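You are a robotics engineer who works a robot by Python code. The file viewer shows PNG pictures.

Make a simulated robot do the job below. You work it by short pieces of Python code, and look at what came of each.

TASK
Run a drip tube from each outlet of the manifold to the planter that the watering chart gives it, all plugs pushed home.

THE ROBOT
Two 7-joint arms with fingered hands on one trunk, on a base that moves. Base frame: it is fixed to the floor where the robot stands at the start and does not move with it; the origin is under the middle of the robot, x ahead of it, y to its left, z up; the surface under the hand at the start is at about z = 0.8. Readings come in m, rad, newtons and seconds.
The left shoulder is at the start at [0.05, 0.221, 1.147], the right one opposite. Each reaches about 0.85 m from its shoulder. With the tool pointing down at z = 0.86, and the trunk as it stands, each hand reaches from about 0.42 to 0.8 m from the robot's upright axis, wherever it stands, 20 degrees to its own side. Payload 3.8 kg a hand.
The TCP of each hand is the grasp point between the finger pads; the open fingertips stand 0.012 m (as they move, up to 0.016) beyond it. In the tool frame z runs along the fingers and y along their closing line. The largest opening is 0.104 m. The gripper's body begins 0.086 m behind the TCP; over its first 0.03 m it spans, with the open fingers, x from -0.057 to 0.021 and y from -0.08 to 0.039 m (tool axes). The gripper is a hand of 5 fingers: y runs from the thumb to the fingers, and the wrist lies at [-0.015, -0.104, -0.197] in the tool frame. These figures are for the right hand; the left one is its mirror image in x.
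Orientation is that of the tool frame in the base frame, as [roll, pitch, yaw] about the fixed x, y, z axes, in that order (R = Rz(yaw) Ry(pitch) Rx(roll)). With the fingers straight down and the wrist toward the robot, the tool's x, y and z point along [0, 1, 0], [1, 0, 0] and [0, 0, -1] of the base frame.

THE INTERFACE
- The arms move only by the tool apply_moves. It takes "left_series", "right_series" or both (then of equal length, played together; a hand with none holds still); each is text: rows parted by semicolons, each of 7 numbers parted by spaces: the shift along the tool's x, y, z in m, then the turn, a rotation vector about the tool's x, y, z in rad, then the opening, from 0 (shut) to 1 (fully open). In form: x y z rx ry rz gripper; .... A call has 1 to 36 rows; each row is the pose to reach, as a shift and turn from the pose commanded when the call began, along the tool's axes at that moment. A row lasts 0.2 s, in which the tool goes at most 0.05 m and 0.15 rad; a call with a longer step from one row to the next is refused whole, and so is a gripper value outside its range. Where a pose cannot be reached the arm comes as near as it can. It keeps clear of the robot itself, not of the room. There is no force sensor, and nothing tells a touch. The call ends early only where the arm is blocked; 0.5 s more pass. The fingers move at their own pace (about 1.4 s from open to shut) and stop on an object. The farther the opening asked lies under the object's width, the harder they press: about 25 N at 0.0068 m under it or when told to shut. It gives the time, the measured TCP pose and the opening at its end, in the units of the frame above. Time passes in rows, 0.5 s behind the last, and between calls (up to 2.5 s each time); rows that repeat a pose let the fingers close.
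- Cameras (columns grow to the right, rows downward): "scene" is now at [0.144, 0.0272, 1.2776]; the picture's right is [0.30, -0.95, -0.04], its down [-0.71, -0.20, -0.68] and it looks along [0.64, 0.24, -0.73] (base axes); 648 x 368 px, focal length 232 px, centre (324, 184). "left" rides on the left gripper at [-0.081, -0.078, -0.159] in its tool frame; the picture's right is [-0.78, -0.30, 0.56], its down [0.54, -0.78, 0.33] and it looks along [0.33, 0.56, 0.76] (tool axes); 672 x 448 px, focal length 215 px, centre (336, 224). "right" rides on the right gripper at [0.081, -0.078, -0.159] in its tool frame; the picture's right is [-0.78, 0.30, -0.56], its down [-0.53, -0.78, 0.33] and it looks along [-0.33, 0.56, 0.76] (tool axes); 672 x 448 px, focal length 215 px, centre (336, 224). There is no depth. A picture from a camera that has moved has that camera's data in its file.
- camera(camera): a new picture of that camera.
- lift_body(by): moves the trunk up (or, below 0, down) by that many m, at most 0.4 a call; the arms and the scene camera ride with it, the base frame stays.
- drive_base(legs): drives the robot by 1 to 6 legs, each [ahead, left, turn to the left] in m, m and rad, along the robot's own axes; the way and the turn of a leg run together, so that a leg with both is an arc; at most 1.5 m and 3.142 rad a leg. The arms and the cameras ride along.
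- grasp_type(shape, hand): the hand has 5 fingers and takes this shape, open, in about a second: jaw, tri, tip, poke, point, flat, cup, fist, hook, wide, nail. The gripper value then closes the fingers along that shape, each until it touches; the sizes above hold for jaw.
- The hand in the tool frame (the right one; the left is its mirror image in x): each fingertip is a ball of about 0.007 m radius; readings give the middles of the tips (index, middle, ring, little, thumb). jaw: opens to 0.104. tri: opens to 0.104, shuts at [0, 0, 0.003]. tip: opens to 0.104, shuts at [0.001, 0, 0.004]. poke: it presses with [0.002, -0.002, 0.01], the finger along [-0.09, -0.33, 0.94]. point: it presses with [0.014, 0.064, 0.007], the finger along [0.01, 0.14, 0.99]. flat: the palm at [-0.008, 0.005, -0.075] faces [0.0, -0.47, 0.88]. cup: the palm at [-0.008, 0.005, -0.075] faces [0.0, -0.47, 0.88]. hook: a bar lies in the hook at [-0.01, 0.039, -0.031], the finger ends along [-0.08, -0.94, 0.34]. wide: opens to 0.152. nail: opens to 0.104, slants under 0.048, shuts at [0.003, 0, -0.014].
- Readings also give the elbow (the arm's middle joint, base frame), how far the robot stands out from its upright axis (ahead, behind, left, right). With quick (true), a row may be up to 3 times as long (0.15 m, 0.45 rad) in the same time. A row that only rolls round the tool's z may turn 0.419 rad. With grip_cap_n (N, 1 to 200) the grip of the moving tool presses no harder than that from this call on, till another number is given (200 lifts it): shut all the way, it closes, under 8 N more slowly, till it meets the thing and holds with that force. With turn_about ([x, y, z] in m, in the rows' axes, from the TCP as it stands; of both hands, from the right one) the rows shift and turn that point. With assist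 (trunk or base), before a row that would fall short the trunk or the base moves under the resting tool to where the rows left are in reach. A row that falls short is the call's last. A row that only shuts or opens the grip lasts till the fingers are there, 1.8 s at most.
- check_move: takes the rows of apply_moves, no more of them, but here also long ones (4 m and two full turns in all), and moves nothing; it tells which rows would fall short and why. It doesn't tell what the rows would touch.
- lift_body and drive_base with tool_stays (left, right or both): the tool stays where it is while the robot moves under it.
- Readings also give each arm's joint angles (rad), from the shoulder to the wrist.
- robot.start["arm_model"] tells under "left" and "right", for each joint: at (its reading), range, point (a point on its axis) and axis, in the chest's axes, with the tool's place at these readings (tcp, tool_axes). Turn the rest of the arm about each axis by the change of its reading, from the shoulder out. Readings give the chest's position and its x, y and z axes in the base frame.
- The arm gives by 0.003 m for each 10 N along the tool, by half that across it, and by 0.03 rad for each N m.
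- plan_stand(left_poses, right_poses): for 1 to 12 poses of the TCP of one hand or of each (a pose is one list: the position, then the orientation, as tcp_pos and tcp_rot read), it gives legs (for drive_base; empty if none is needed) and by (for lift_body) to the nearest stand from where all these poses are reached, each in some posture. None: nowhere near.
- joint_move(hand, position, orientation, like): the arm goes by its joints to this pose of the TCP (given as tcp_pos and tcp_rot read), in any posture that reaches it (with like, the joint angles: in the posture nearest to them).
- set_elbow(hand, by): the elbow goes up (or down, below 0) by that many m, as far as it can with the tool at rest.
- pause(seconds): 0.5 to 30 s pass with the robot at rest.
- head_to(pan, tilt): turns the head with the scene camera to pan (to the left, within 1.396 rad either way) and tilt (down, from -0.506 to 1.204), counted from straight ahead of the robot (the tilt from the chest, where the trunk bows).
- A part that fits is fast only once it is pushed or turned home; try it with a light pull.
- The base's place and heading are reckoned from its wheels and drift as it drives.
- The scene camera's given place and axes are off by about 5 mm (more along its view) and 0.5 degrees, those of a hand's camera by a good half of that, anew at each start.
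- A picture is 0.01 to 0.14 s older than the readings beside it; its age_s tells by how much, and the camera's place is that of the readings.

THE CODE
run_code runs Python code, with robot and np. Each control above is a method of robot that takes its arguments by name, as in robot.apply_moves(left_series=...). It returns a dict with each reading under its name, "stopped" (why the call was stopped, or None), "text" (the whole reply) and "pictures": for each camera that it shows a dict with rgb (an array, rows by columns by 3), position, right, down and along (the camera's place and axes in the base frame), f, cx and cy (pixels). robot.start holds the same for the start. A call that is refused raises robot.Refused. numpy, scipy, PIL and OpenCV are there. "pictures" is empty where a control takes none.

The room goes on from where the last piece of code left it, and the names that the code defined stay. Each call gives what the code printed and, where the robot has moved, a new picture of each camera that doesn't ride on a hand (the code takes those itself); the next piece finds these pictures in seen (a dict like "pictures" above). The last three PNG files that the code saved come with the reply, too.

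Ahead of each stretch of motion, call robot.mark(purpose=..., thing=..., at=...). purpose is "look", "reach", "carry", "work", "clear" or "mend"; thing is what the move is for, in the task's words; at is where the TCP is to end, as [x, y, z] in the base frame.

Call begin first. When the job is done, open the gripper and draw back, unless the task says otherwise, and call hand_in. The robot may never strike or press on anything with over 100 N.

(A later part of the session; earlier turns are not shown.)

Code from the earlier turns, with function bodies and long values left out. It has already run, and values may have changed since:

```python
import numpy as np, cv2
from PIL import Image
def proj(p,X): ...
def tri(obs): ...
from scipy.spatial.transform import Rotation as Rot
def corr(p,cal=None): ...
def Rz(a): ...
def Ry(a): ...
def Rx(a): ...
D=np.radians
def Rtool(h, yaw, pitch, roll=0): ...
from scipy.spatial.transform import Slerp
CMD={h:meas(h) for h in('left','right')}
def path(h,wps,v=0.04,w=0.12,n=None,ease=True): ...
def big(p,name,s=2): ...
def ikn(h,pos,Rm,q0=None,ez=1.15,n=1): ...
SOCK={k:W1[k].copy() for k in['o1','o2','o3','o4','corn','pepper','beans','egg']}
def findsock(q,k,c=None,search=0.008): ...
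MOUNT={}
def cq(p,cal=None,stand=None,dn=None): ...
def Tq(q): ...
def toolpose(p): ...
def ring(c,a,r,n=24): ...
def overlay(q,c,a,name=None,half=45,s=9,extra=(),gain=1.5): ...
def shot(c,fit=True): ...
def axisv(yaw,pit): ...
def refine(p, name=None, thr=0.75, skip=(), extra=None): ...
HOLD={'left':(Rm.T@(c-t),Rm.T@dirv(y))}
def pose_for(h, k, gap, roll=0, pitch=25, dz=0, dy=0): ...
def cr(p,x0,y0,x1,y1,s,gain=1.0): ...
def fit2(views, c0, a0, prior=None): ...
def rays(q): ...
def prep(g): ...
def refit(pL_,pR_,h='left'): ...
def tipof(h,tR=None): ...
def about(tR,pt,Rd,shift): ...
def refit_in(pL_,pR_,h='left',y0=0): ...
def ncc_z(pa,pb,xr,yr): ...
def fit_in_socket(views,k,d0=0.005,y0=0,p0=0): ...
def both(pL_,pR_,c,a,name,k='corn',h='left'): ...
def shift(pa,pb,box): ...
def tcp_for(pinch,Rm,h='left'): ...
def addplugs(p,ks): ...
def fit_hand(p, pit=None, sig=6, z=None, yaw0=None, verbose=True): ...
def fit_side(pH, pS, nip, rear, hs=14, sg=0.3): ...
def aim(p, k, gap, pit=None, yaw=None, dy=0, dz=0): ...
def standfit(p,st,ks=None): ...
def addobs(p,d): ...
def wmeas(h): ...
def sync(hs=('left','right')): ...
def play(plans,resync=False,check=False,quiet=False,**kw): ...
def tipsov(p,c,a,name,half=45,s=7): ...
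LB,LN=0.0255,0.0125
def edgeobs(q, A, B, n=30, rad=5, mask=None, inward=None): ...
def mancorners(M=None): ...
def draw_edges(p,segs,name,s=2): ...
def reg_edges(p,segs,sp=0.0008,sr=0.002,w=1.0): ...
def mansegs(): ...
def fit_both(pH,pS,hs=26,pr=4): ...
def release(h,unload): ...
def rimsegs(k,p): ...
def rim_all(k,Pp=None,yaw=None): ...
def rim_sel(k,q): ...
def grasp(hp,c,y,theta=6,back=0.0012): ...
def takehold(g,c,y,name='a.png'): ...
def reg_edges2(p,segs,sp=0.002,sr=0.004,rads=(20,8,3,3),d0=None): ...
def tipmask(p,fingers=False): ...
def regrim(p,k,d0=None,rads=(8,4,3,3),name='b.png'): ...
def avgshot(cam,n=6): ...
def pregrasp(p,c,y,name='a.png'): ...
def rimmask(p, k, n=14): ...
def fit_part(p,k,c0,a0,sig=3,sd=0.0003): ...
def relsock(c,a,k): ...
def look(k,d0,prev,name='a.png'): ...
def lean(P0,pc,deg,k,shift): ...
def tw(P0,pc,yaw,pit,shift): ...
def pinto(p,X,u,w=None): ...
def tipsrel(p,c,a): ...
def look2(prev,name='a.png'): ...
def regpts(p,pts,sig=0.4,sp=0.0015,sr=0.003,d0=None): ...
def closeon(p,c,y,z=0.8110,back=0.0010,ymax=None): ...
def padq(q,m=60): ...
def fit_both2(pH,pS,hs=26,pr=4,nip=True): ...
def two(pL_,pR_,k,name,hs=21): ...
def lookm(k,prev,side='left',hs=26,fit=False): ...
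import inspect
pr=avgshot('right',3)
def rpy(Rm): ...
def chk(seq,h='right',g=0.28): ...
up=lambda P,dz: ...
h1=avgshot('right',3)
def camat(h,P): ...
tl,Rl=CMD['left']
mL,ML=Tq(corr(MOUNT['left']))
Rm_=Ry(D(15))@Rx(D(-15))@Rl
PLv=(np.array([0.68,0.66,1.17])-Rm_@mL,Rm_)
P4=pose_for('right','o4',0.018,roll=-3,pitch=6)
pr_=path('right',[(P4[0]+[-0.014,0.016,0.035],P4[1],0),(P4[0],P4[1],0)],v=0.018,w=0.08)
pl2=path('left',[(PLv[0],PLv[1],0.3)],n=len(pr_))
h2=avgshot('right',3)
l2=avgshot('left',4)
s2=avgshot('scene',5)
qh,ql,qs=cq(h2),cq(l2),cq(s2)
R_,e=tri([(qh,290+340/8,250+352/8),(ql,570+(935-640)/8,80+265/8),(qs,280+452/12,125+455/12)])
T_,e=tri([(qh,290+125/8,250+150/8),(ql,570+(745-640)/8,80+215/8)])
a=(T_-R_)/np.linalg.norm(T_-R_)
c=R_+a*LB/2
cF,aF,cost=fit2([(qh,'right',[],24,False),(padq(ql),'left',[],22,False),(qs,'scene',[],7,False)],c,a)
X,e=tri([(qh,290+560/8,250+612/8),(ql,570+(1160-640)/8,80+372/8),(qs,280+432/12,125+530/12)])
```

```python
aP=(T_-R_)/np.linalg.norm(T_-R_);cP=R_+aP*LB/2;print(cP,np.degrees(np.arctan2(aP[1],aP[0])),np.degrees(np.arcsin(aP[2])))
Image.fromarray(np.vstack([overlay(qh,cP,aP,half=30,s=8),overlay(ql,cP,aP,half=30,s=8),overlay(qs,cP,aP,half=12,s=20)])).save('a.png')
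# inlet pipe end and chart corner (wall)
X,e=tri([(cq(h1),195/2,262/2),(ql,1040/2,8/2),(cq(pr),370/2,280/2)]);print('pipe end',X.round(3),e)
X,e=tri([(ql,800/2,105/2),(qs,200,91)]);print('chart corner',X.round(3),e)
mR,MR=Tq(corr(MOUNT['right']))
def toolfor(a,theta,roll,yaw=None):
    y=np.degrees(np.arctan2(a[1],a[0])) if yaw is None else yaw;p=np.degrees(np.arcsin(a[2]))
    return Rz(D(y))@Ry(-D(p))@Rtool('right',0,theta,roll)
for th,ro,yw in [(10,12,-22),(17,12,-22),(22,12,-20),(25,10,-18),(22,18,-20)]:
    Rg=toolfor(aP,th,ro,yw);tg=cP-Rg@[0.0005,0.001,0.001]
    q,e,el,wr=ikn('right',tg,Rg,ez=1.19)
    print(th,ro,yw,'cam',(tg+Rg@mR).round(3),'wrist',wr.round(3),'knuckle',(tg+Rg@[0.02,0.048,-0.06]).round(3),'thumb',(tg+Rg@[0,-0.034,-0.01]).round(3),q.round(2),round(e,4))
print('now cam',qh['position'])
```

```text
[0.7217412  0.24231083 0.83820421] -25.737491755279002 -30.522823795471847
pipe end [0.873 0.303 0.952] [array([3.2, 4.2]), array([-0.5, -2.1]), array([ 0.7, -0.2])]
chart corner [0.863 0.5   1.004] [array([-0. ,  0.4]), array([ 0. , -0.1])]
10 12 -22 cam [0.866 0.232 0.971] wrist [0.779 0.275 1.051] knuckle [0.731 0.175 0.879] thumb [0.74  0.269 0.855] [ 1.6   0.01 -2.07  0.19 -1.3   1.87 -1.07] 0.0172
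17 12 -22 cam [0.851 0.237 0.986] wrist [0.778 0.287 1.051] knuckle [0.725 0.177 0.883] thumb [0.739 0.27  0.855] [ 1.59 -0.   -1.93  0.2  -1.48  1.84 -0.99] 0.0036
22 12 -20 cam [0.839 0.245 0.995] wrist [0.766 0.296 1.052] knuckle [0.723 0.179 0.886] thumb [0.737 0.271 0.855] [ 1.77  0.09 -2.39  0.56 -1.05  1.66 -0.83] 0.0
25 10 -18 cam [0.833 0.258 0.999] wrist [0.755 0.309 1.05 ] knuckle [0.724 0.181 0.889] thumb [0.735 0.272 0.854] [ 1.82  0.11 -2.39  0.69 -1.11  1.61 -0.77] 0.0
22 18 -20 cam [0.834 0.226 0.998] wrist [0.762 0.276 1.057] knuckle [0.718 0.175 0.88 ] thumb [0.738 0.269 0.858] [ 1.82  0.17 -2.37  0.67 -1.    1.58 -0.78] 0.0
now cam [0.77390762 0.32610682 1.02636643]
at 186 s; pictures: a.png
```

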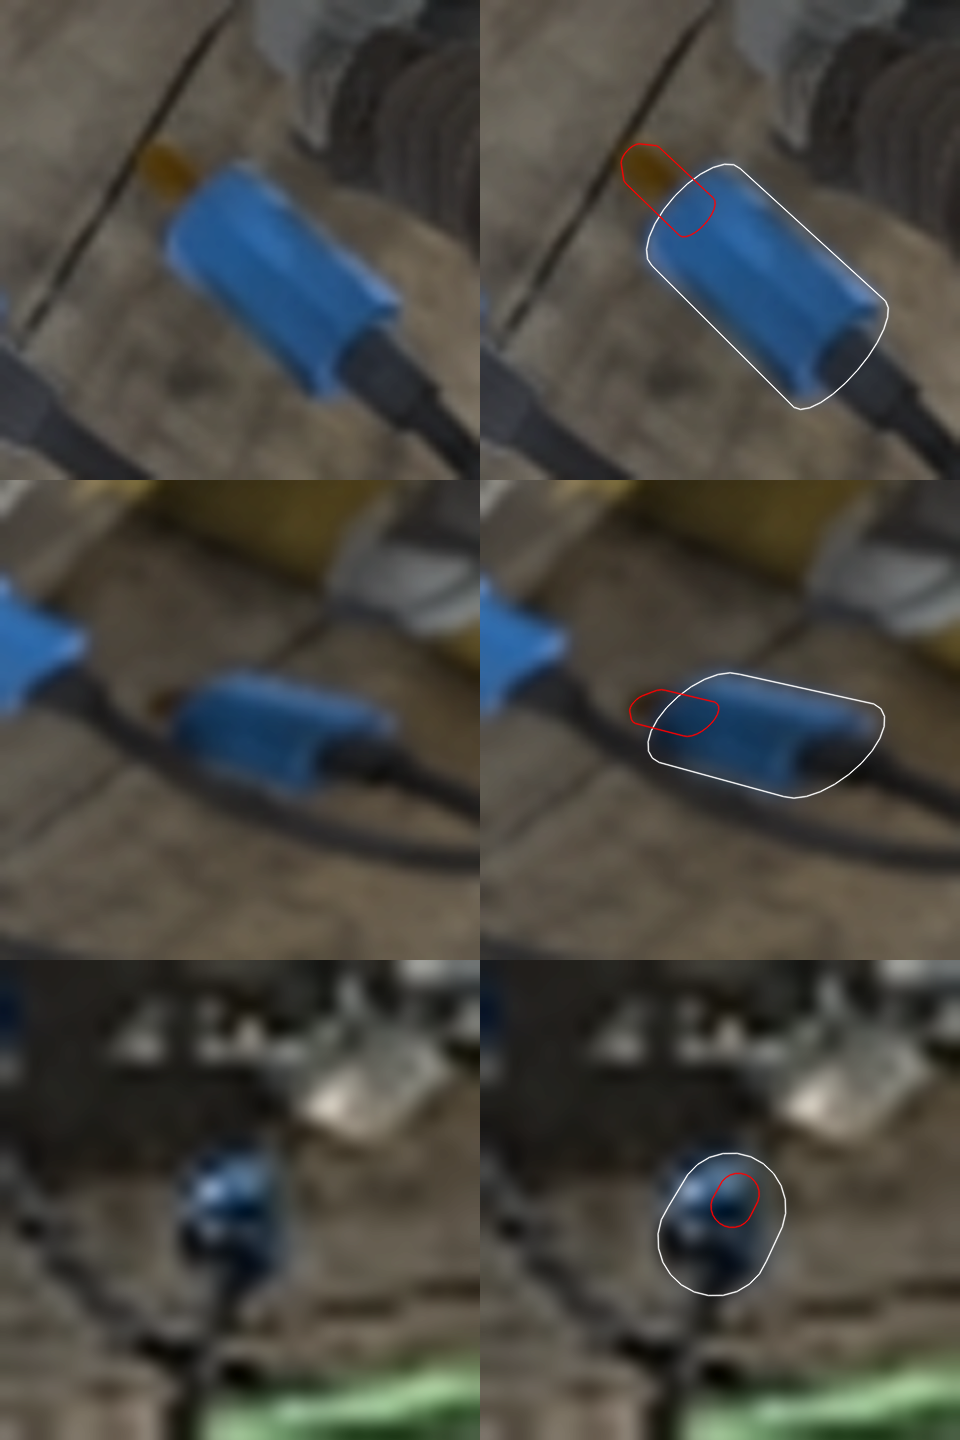

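```python
def bootmask(c,a): return [(c-a*(LB/2+s),0.0046) for s in (0.0,0.003,0.006,0.009,0.012)]
c,a=cP,aP
for it in range(2):
    bm=bootmask(c,a)
    c,a,cost=fit2([(qh,'right',bm,24,True),(padq(ql),'left',bm,22,False)],c,a)
    print(c.round(4),'yaw',np.degrees(np.arctan2(a[1],a[0])),'pitch',np.degrees(np.arcsin(a[2])),cost)
cP2,aP2=c,a
Image.fromarray(np.vstack([overlay(qh,c,a,half=30,s=8),overlay(ql,c,a,half=30,s=8),overlay(qs,c,a,half=12,s=20)])).save('a.png')
for yw,pt,ro in [(-15,0,12),(-15,-2,15),(-18,0,15),(-12,-2,12)]:
    Rg=Rtool('right',yw,pt,ro);tg=c-Rg@[0.0005,0.001,0.001]
    q,e,el,wr=ikn('right',tg,Rg,ez=1.19)
    print(yw,pt,ro,'a in tool',(Rg.T@a).round(2),'cam',(tg+Rg@mR).round(3),'knuckle',(tg+Rg@[0.02,0.048,-0.06]).round(3),'thumb',(tg+Rg@[0,-0.034,-0.01]).round(3),q.round(2),round(e,4))
```

```text
[0.7223 0.2417 0.8374] yaw -23.98897059017102 pitch -28.643481592774965 27.362348480998783
[0.7223 0.2416 0.8373] yaw -23.92361921676467 pitch -28.55309817531295 26.739264020594746
-15 0 12 a in tool [0.87 0.23 0.44] cam [0.812 0.266 1.01 ] knuckle [0.726 0.18  0.887] thumb [0.73  0.273 0.855] [ 1.88  0.28 -2.27  1.01 -1.34  1.47 -0.67] 0.0
-15 -2 15 a in tool [0.88 0.26 0.4 ] cam [0.815 0.257 1.01 ] knuckle [0.727 0.177 0.883] thumb [0.73  0.272 0.857] [ 1.88  0.3  -2.26  1.   -1.3   1.45 -0.72] 0.0
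-18 0 15 a in tool [0.87 0.21 0.44] cam [0.81  0.253 1.013] knuckle [0.722 0.177 0.884] thumb [0.731 0.271 0.857] [ 1.89  0.31 -2.25  1.03 -1.31  1.45 -0.63] 0.0
-12 -2 12 a in tool [0.87 0.28 0.4 ] cam [0.816 0.27  1.008] knuckle [0.731 0.18  0.887] thumb [0.729 0.273 0.855] [ 1.88  0.27 -2.28  0.99 -1.32  1.48 -0.75] 0.0
at 186 s; pictures: a.png
```

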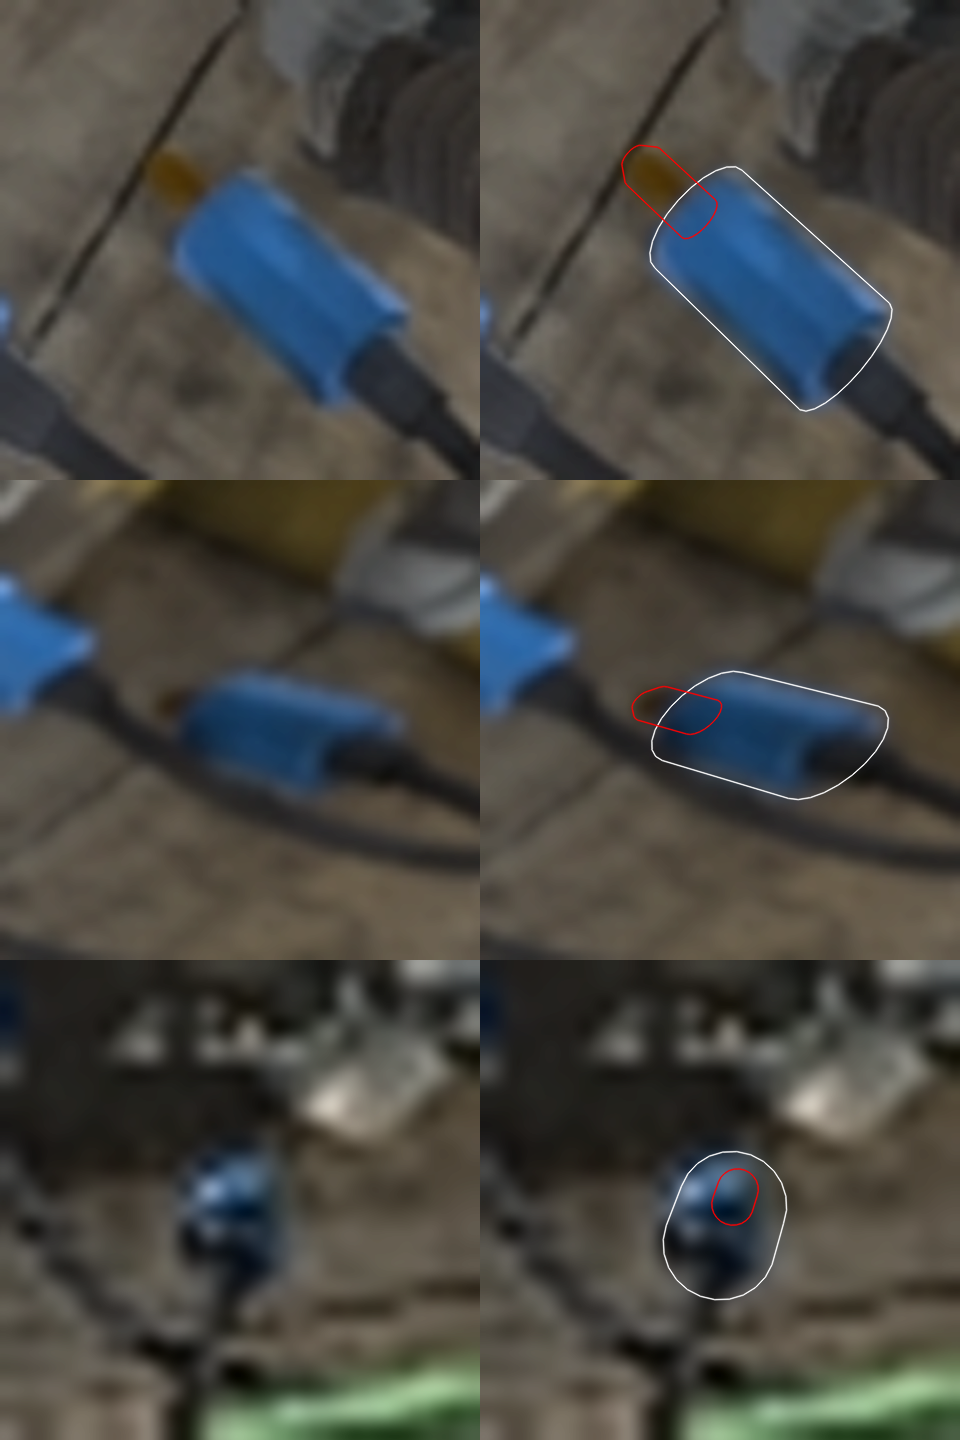

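```python
Rg=Rtool('right',-22,-1,10);tg=cP2-Rg@[0.0005,0.001,0.0005];print(Rg.T@aP2,tg+Rg@mR)
robot.mark(purpose="mend",thing="fallen plug of the front tube",at=list(tg))
CMD['right']=toolpose(h2);t,Rm=CMD['right']
Rh=Slerp([0,1],Rot.from_matrix([Rm,Rg]))(0.5).as_matrix()
pl=path('right',[(np.array([0.726,0.234,0.876]),Rh,0.2),(tg-Rg[:,2]*0.03,Rg,0.25),(tg,Rg,0.25)],v=0.012,w=0.11)
play({'right':pl},check=True)
h3=avgshot('right',2);h3=avgshot('right',3);reg_edges2(h3,mansegs(),rads=(8,4,3),d0=h2['dn'].copy(),sp=0.0015,sr=0.002);draw_edges(h3,mansegs(),'b.png')
l3=avgshot('left',4);l3['dn']=l2['dn'].copy();reg_edges2(l3,mansegs(),rads=(4,3),d0=l2['dn'].copy(),sp=0.0015,sr=0.003)
def both(h,l,c,a,name='a.png',hh=35,hl=30):
    t,Rm=toolpose(h);tp=np.array(h['st']['right_fingertips']);ims=[]
    for p,hf in ((h,hh),(l,hl)):
        q=cq(p);ims.append(cv2.resize(overlay(q,c,a,half=hf,s=300//hf,gain=1.6,extra=[(ring(t+Rm@tp[i],q['position']-c,0.007),(0,255,0)) for i in(0,1,4)]),(1200,600)))
    Image.fromarray(np.vstack(ims)).save(name);print('in tool',(Rm.T@(c-t)).round(4),(Rm.T@a).round(3))
both(h3,l3,cP2,aP2)
```

```text
[0.88587153 0.11203576 0.45019954] [0.81889339 0.25978845 1.00671767]
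right 10 rows; err mm [ 1.6 -1.4 -0.2] deg [ 0.54 -0.04  0.02]
right t 188.3 stopped None pos [0.7268 0.2464 0.8378] gap 0.0247 elbow [0.4555, 0.1765, 1.1466] q [1.749, 0.25, -2.053, 0.843, -1.478, 1.635, -0.627]
   tips [[0.0095, 0.0199, 0.0039], [-0.008, 0.0204, 0.0036], [-0.0249, -0.0078, -0.056], [-0.0356, -0.0072, -0.0621], [0.0005, -0.0215, 0.0035]] chest [0.1248, 0.4415, 1.1524] base [0.1126, 0.4406, 0.006]
8 edges 116 med 0.12 dn [ 0.2  0.5 -0.   0.8 -1.2 -1.4]
4 edges 114 med 0.13 dn [ 0.1  0.5  0.   0.9 -1.2 -1.5]
3 edges 114 med 0.13 dn [ 0.1  0.5  0.   0.9 -1.2 -1.5]
4 edges 213 med 0.43 dn [ 3.2 -1.1 -0.2  1.3 -6.4  2. ]
3 edges 220 med 0.37 dn [ 3.2 -1.  -0.4  1.7 -6.8  2.6]
in tool [-0.0006  0.0006 -0.0002] [0.886 0.116 0.448]
at 188 s; pictures: scene, b.png, a.png
```

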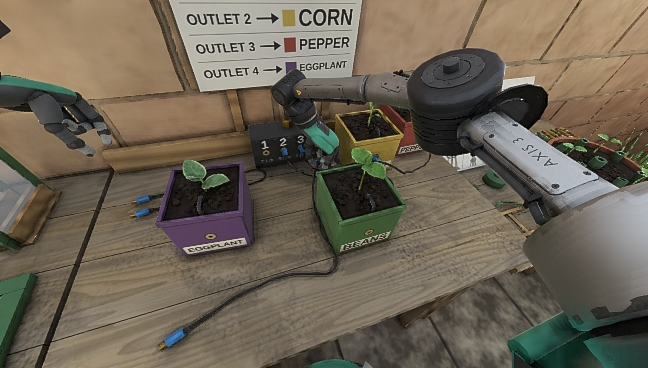

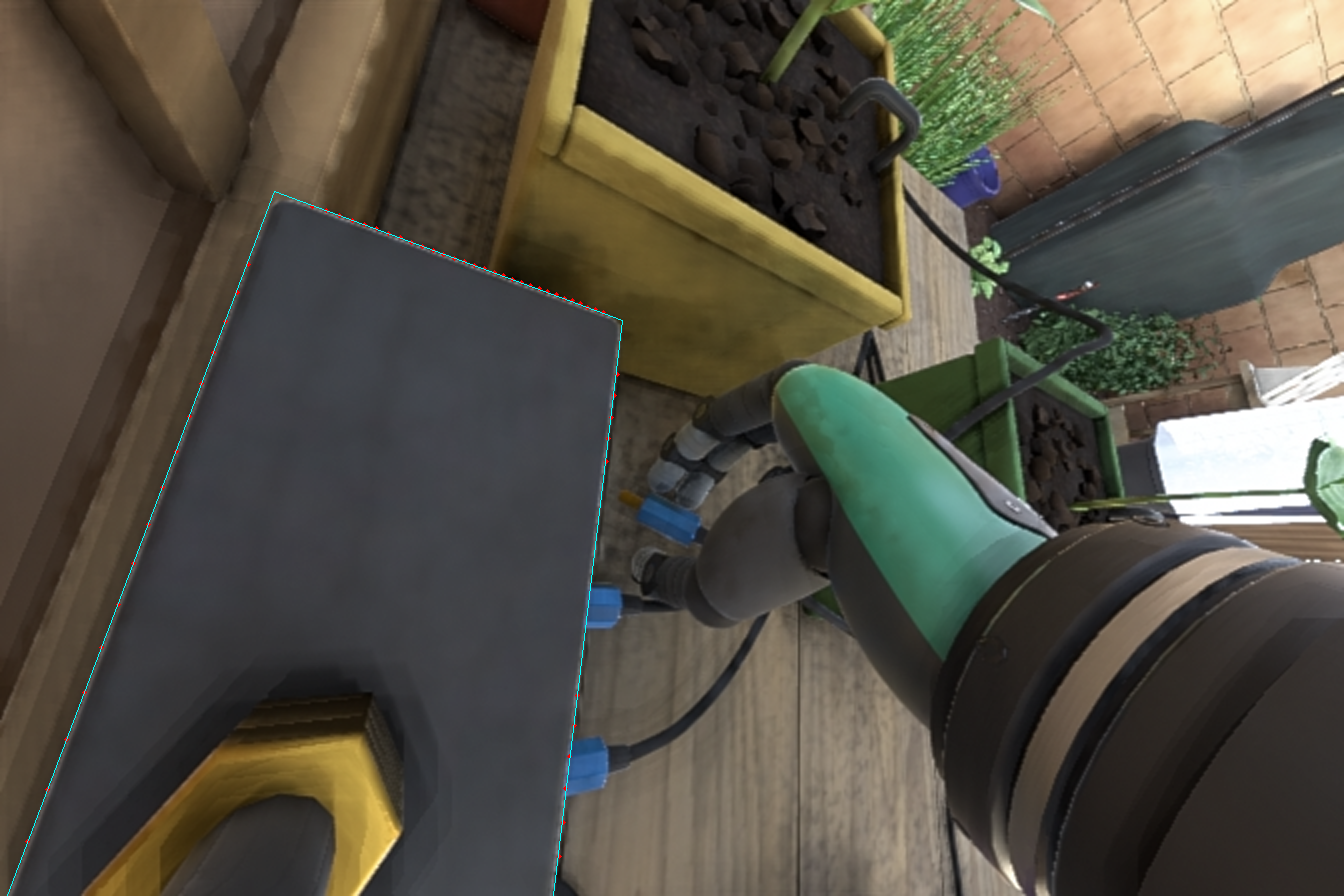

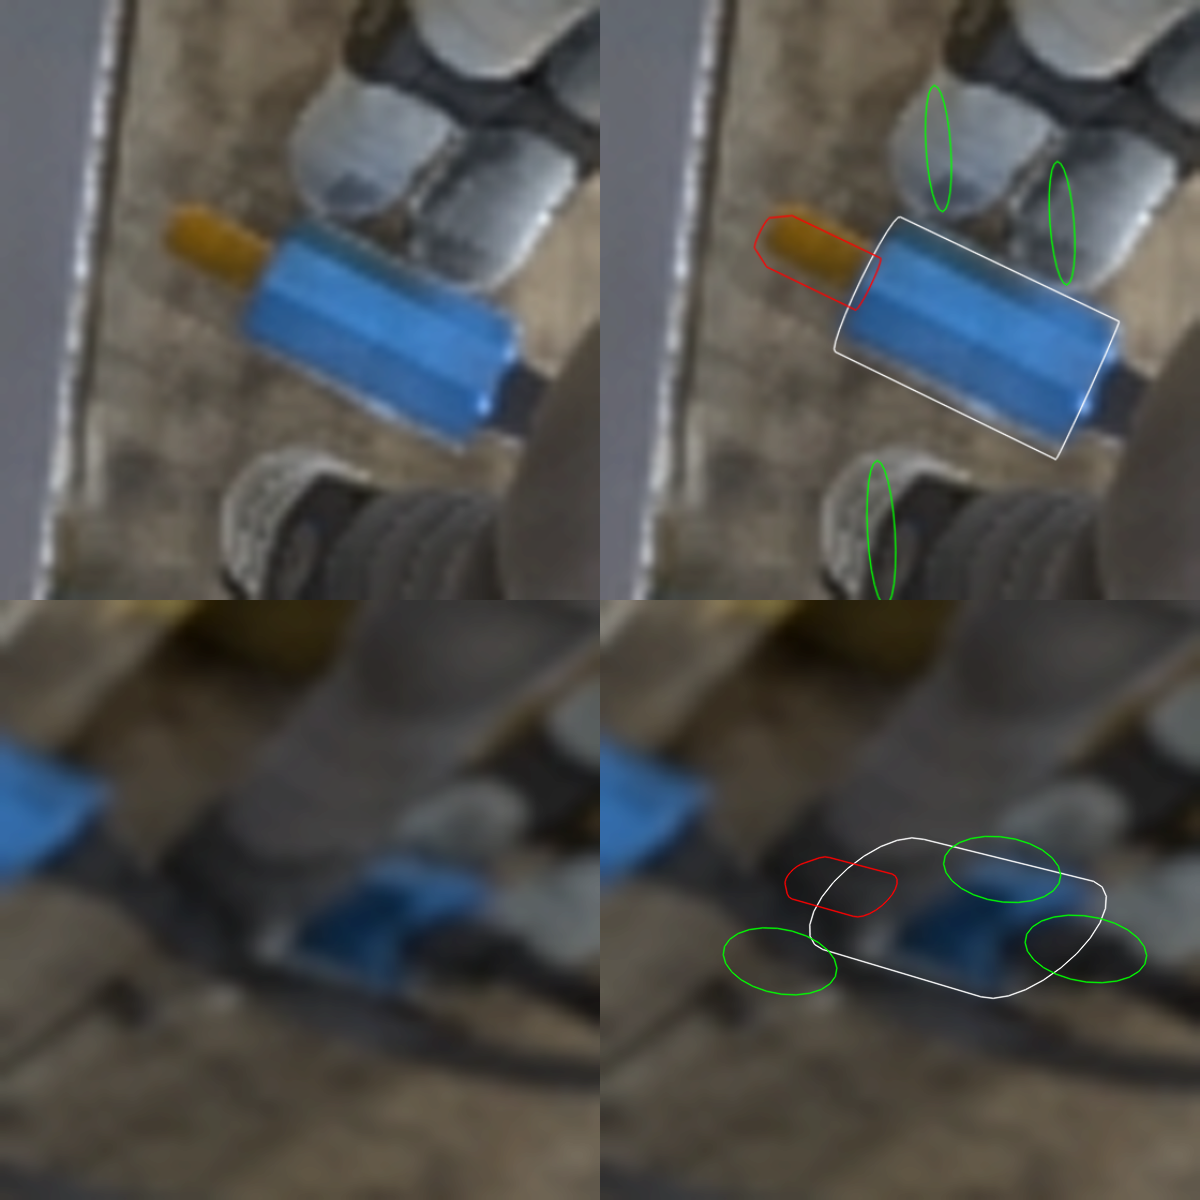

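```python
CMD['right']=toolpose(h3);t,Rm=CMD['right']
at=Rm.T@aP2;perp=np.array([-at[2],0,at[0]]);perp/=np.linalg.norm(perp);al=np.array([at[0],0,at[2]]);al/=np.linalg.norm(al)
t2=t+Rm@(-0.003*al-0.0012*perp)
play({'right':[(t2,Rm,0.2),(t2,Rm,0.0)]},grip_cap_n=12)
h4=avgshot('right',2);h4=avgshot('right',3);reg_edges2(h4,mansegs(),rads=(8,4,3),d0=h3['dn'].copy(),sp=0.0015,sr=0.002)
l4=avgshot('left',4);l4['dn']=l3['dn'].copy()
def both(h,l,c,a,name='a.png',hh=35,hl=30):
    t,Rm=toolpose(h);tp=np.array(h['st']['right_fingertips']);ims=[]
    for p,hf in ((h,hh),(l,hl)):
        q=cq(p);v=q['position']-c;v/=np.linalg.norm(v);ims.append(cv2.resize(overlay(q,c,a,half=hf,s=300//hf,gain=1.6,extra=[(ring(t+Rm@tp[i],v,0.007),(0,255,0)) for i in(0,1,4)]),(1200,600)))
    Image.fromarray(np.vstack(ims)).save(name);print('in tool',(Rm.T@(c-t)).round(4),(Rm.T@a).round(3))
t,Rm=toolpose(h4);HOLD['right']=(Rm.T@(cP2-t),Rm.T@aP2);fit_hand(h4)
both(h4,l4,t+Rm@HOLD['right'][0],Rm@HOLD['right'][1])
```

```text
right 2 rows; err mm [ 0.1 -1.8  0.8] deg [ 0.27 -0.03 -0.1 ]
right t 189.6 stopped None pos [0.7241 0.2458 0.8405] gap 0.0103 elbow [0.4566, 0.1755, 1.1449] q [1.758, 0.26, -2.053, 0.866, -1.478, 1.639, -0.616]
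   tips [[0.0088, 0.011, 0.0039], [-0.0082, 0.01, 0.0034], [-0.0249, -0.0078, -0.056], [-0.0356, -0.0072, -0.0621], [-0.0001, -0.0151, 0.0029]] chest [0.1248, 0.4415, 1.1524] base [0.1126, 0.4406, 0.006]
8 edges 117 med 0.17 dn [ 0.4  1.6  0.8  2.6 -0.1 -0.2]
4 edges 117 med 0.15 dn [ 0.8  1.6  0.4  2.  -0.6 -1.7]
3 edges 117 med 0.15 dn [ 1.   1.5  0.3  0.9 -0.8 -3.2]
hold [ 0.0008 -0.0007  0.0029] [0.839 0.04  0.543] cost 42.5
in tool [ 0.0008 -0.0007  0.0029] [0.839 0.04  0.543]
at 190 s; pictures: scene, a.png
```

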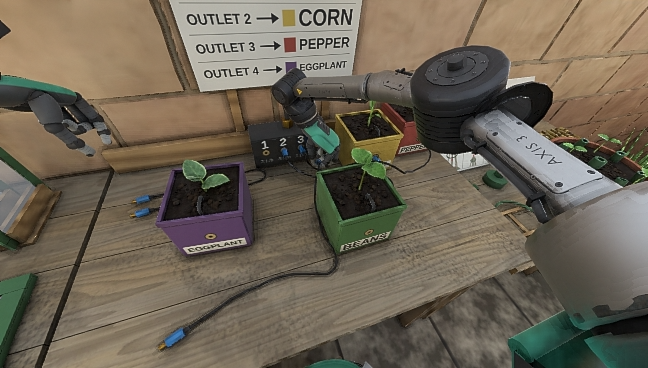

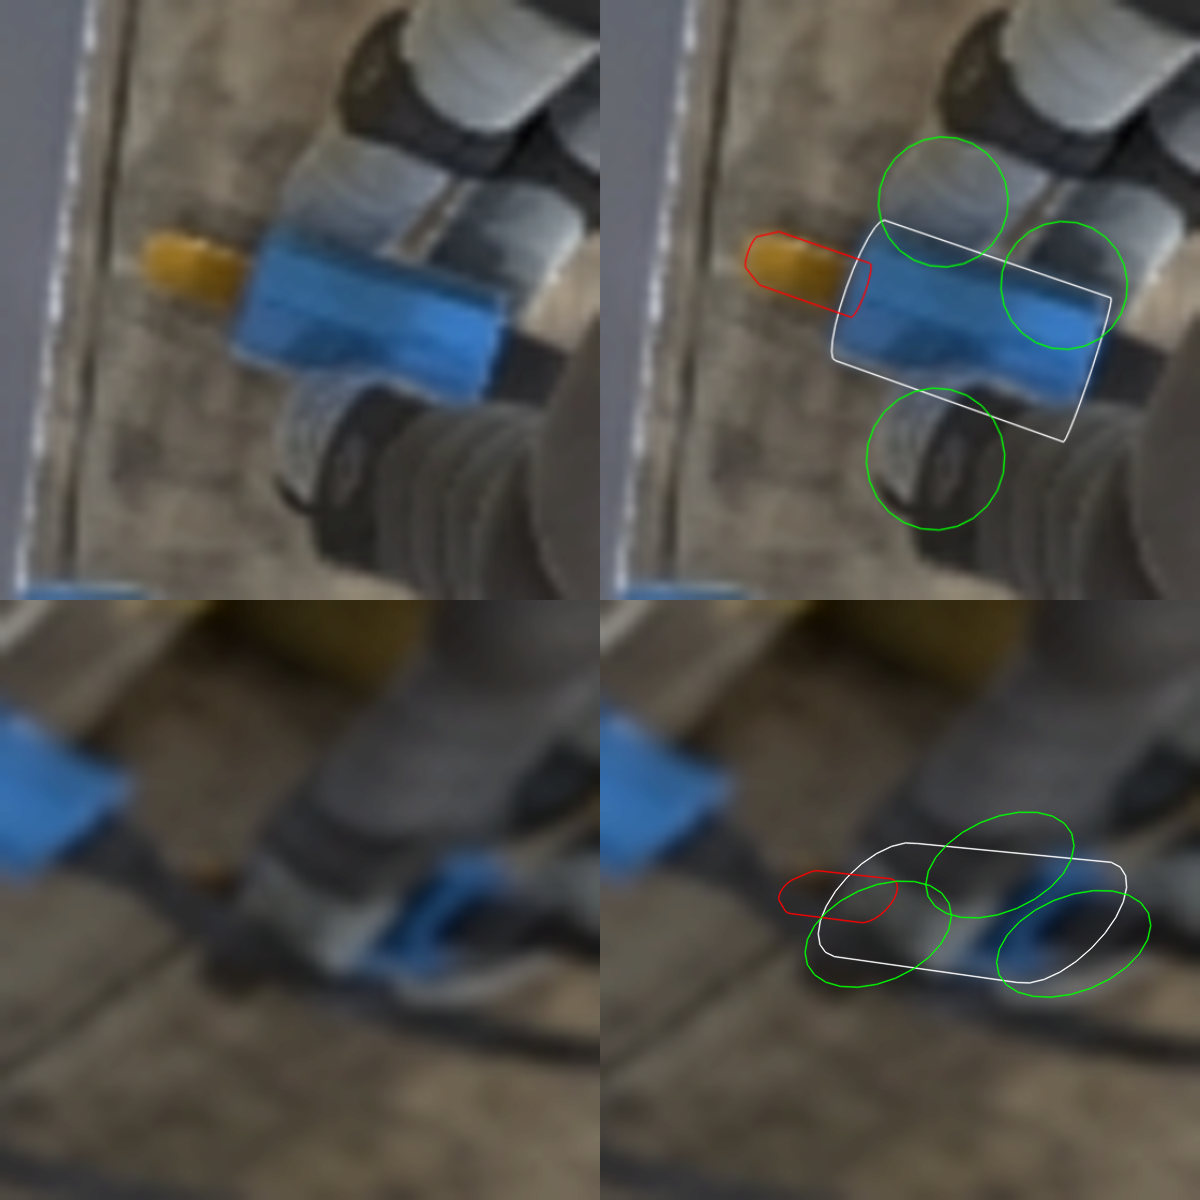

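```python
t,Rm=toolpose(h4);CMD['right']=(t,Rm)
c=t+Rm@HOLD['right'][0];d=c-cq(h4)['position'];d/=np.linalg.norm(d);c=c-d*0.003
HOLD['right']=(Rm.T@(c-t),np.array([0.865,0.03,0.50])/np.linalg.norm([0.865,0.03,0.50]));print(HOLD['right'])
P4=pose_for('right','o4',0.015,roll=0,pitch=29);print(P4[0],np.degrees(Rot.from_matrix(P4[1]).as_euler('xyz')),P4[0]+P4[1]@[-0.057,0,-0.116],P4[0]+P4[1]@[0.02,0.045,-0.06])
robot.mark(purpose="carry",thing="plug of the front tube to outlet 4",at=list(P4[0]))
pl=path('right',[(P4[0],P4[1],0)],v=0.012,w=0.09)
play({'right':pl},check=True)
h5=avgshot('right',2);h5=avgshot('right',3);reg_edges2(h5,mansegs(),rads=(10,6,3),d0=h4['dn'].copy(),sp=0.0015,sr=0.002);draw_edges(h5,mansegs(),'b.png')
l5=avgshot('left',4);l5['dn']=l3['dn'].copy()
two(h5,l5,'o4','a.png',hs=30)
```

```text
(array([ 0.00205539, -0.00188542,  0.00041775]), array([0.86537869, 0.03001313, 0.50021889]))
[0.73590958 0.22483839 0.85453578] [179.98216077 -30.0289368    1.72881164] [0.6285576  0.22163436 0.92644049] [0.72455461 0.17949386 0.91650302]
right 10 rows; err mm [-0.9 -0.7  1.3] deg [-0.21 -0.   -0.27]
right t 192.9 stopped None pos [0.738  0.2293 0.8558] gap 0.0065 elbow [0.4371, 0.111, 1.1764] q [1.901, 0.48, -2.182, 1.545, -2.119, 1.456, -0.204]
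   tips [[0.0095, 0.0096, 0.0043], [-0.0077, 0.009, 0.0036], [-0.0251, -0.0042, -0.0646], [-0.0374, -0.0068, -0.0708], [0.0001, -0.0131, 0.0028]] chest [0.1257, 0.4415, 1.1479] base [0.1127, 0.4406, 0.006]
10 edges 141 med 0.20 dn [-1.3  0.1  2.4  1.3 -0.4 -1.1]
6 edges 140 med 0.22 dn [-1.4  0.1  2.5  1.1 -0.2 -0.6]
3 edges 137 med 0.19 dn [-1.2  0.2  2.1  1.  -0.3 -0.5]
tip rel socket mm: along -13.1 left -0.9 up -0.1 yaw -0.3 pitch -0.0
at 195 s; pictures: scene, b.png, a.png
```

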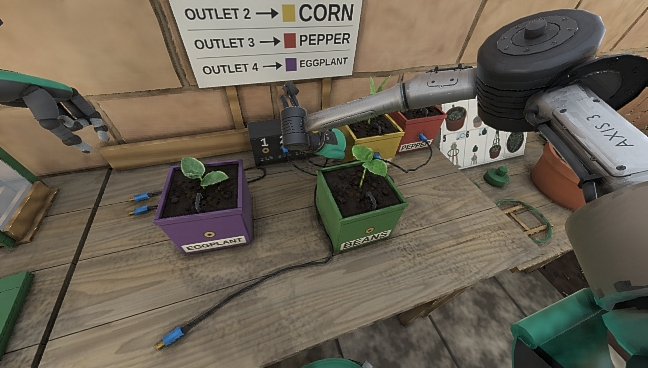

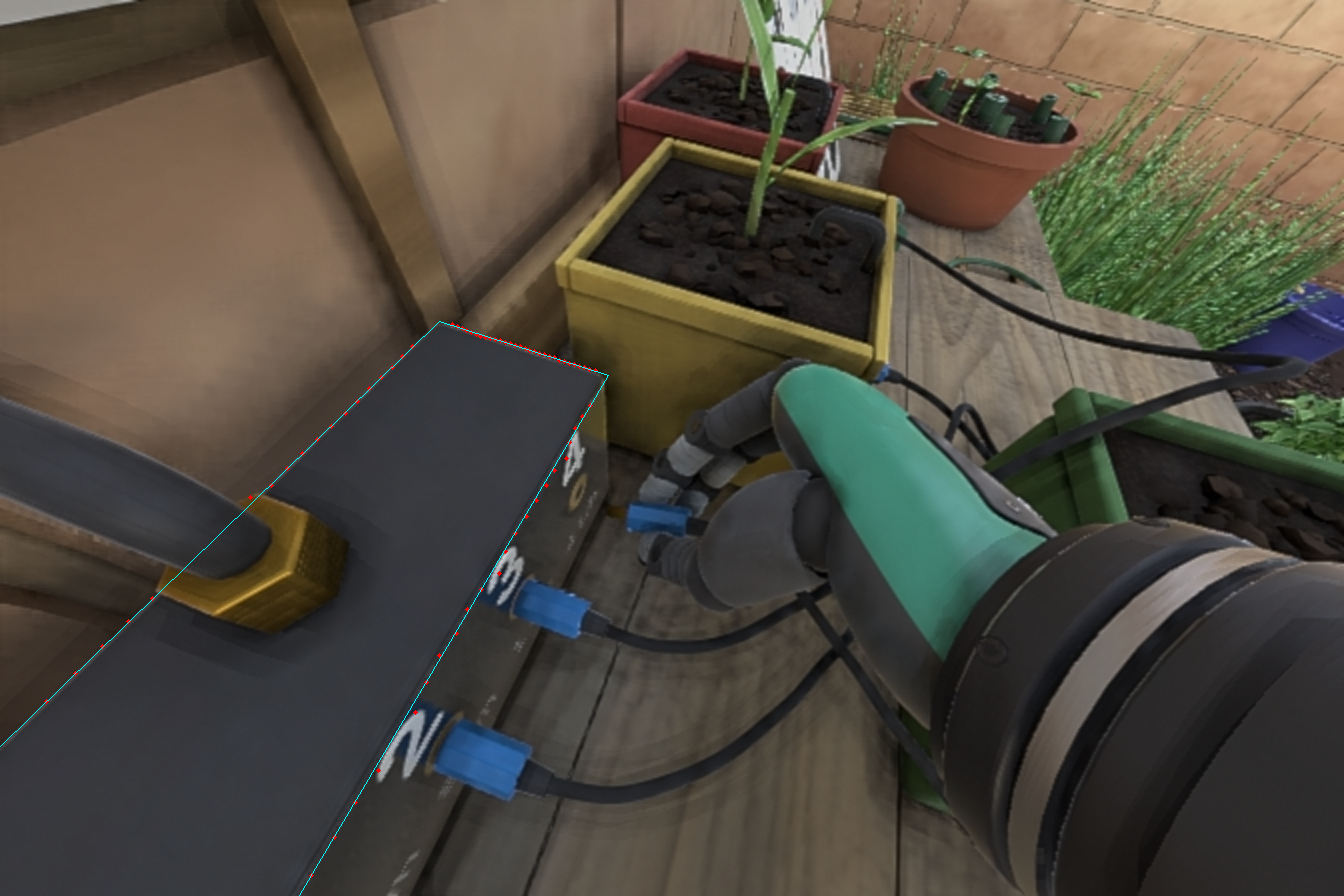

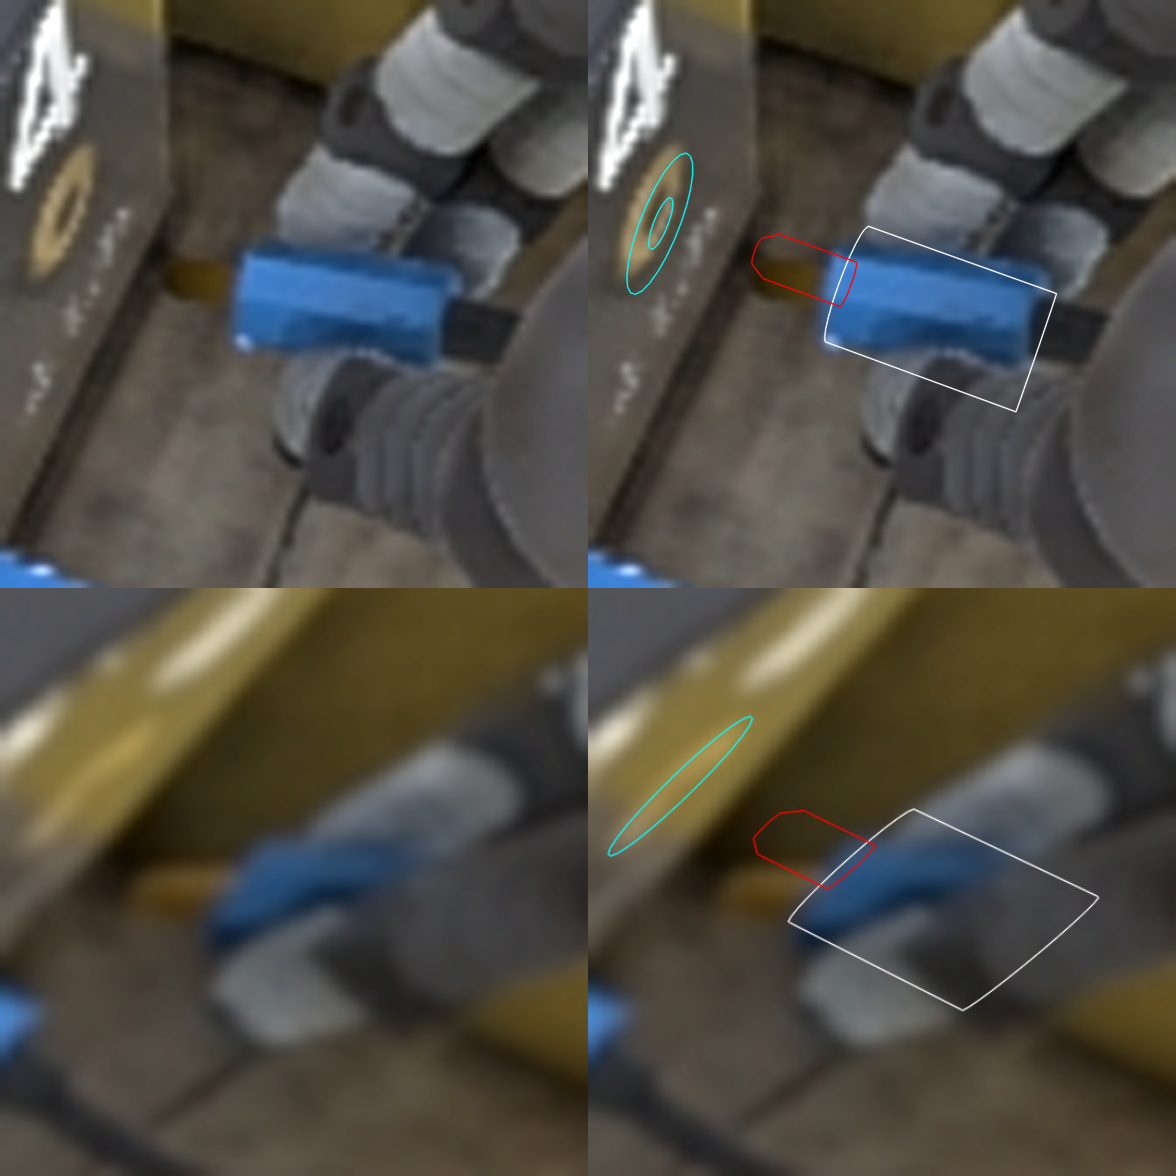

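```python
def reg_ring(p,k,d0,w=3):
    # manifold top edges, then pin the picture to the ring that is seen
    o=findsock(cq(p),k)
    return o
print(reg_ring(h5,'o4',None)[1], reg_ring(h5,'o4',None)[3]-SOCK['o4'])
qh,ql=cq(h5),cq(l5)
uh=lambda x,y,c0:(c0[0]+x/7,c0[1]+y/7)
t,Rm=toolpose(h5);c=t+Rm@HOLD['right'][0];a=Rm@HOLD['right'][1]
o_h=(proj(qh,c+a*0.008)-42).astype(int);o_l=(proj(ql,c+a*0.008)-30).astype(int)
T_,e=tri([(qh,o_h[0]+165/7,o_h[1]+277/7),(ql,o_l[0]+135/9.8,o_l[1]+(895-588)/9.8)]);print('tip',T_.round(4),e,(T_-SOCK['o4']).round(4))
a0=axisv(5,-15);c0=T_-a0*(LB/2+LN+0.001)
mk=tipmask(h5)
c2,a2,cost=fit2([(qh,'right',mk+bootmask(c0,a0),34,True),(padq(ql),'left',[(X,r*1.0) for X,r in mk[1:5]],26,False)],c0,a0,prior=lambda x:(x[:3]+axisv(x[3],x[4])*(LB/2+LN+0.001)-T_)/0.0005)
print(c2.round(4),'yaw',np.degrees(np.arctan2(a2[1],a2[0])),'pitch',np.degrees(np.arcsin(a2[2])),cost)
both(h5,l5,c2,a2)
h6=shot('right');print(h6['st']['t'],h6['st']['right_finger_gap'],h6['st']['right_fingertips'])
Image.fromarray(np.hstack([cr(a_,295,225,365,290,9,1.5) for a_ in (h5,h6)])).save('c.png')
```

```text
0.9086287021636963 [0.      0.00125 0.0055 ]
tip [0.7648 0.2246 0.844 ] [array([1.6, 0.6]), array([-0.9, -0.7])] [-0.0133 -0.0021 -0.0112]
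[0.741  0.2248 0.8545] yaw -1.049904956964289 pitch -22.576551268334438 51.8190627699778
in tool [ 0.0028 -0.0007  0.0016] [0.607 0.037 0.794]
192.9 0.0065 [[0.0095, 0.0096, 0.0043], [-0.0077, 0.009, 0.0036], [-0.0251, -0.0042, -0.0646], [-0.0374, -0.0068, -0.0708], [0.0001, -0.0131, 0.0028]]
at 196 s; pictures: a.png, c.png
```

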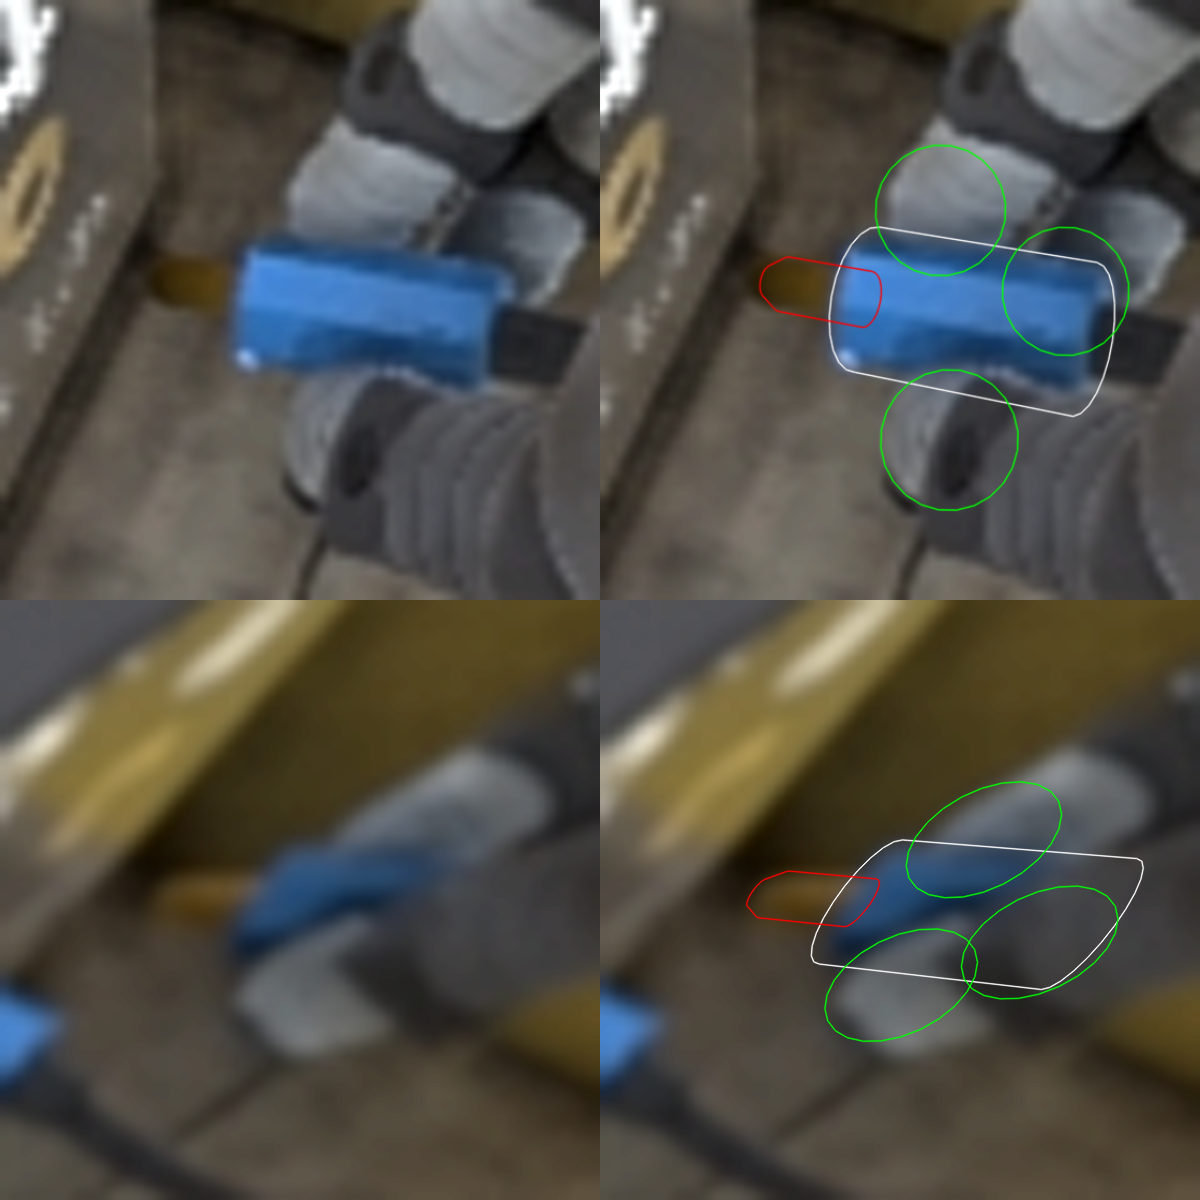

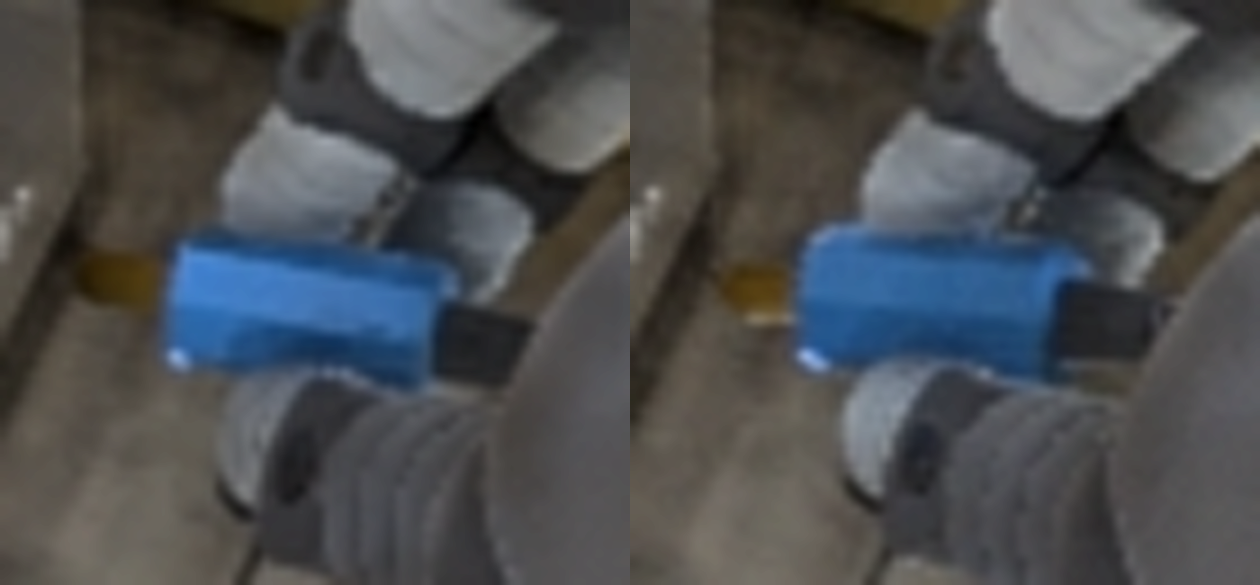

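```python
CMD['right']=toolpose(h5)
Rg=Rtool('right',-18,8,8);tg=np.array([0.707,0.244,0.851])-Rg@[0.003,-0.0007,0.001]
print(tg,tg+Rg@[-0.057,0,-0.116],tg+Rg@mR)
robot.mark(purpose="mend",thing="plug of the front tube, to grip it anew",at=list(tg))
pl=path('right',[(tg,Rg,0)],v=0.012,w=0.1)+[(tg,Rg,0.25)]
play({'right':pl},check=True)
h7=avgshot('right',2);h7=avgshot('right',3);reg_edges2(h7,mansegs(),rads=(10,6,3),d0=h4['dn'].copy(),sp=0.0015,sr=0.002);draw_edges(h7,mansegs(),'b.png')
l7=avgshot('left',4);l7['dn']=l3['dn'].copy();s7=avgshot('scene',4);refine(s7)
Image.fromarray(np.vstack([np.hstack([cr(h7,285,215,385,315,6,1.6),cr(l7,570,70,670,170,6,1.6)]),np.hstack([cr(s7,295,135,345,185,12,1.6)]*2)])).save('a.png')
```

```text
[0.7038034  0.24422597 0.85146975] [0.63016774 0.25250281 0.95736727] [0.77608064 0.28006562 1.02922566]
right 9 rows; err mm [-2.3 -1.3 -0.4] deg [0.43 0.11 0.07]
right t 198.4 stopped None pos [0.7045 0.2481 0.8511] gap 0.0269 elbow [0.4478, 0.1331, 1.1611] q [1.82, 0.405, -1.997, 1.241, -1.667, 1.648, -0.375]
   tips [[0.0077, 0.0196, 0.0039], [-0.0086, 0.0204, 0.0032], [-0.0249, -0.0066, -0.0551], [-0.0364, -0.0077, -0.06], [0.0002, -0.0216, 0.0029]] chest [0.1259, 0.4416, 1.1479] base [0.1126, 0.4406, 0.006]
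10 edges 124 med 0.27 dn [ 0.5 -0.  -0.9 -0.  -0.8 -0. ]
6 edges 125 med 0.30 dn [ 0.3 -0.1 -0.7  0.3 -1.3 -0.8]
3 edges 114 med 0.19 dn [ 0.8  0.2 -1.2  0.  -0.8 -0.1]
reg ['o1', 'beans', 'egg'] dn [ 0.  -0.1  0.   0.3  0.1 -0.6] res px [-0.02  0.08  0.03 -0.09 -0.   -0.01]
at 199 s; pictures: scene, b.png, a.png
```

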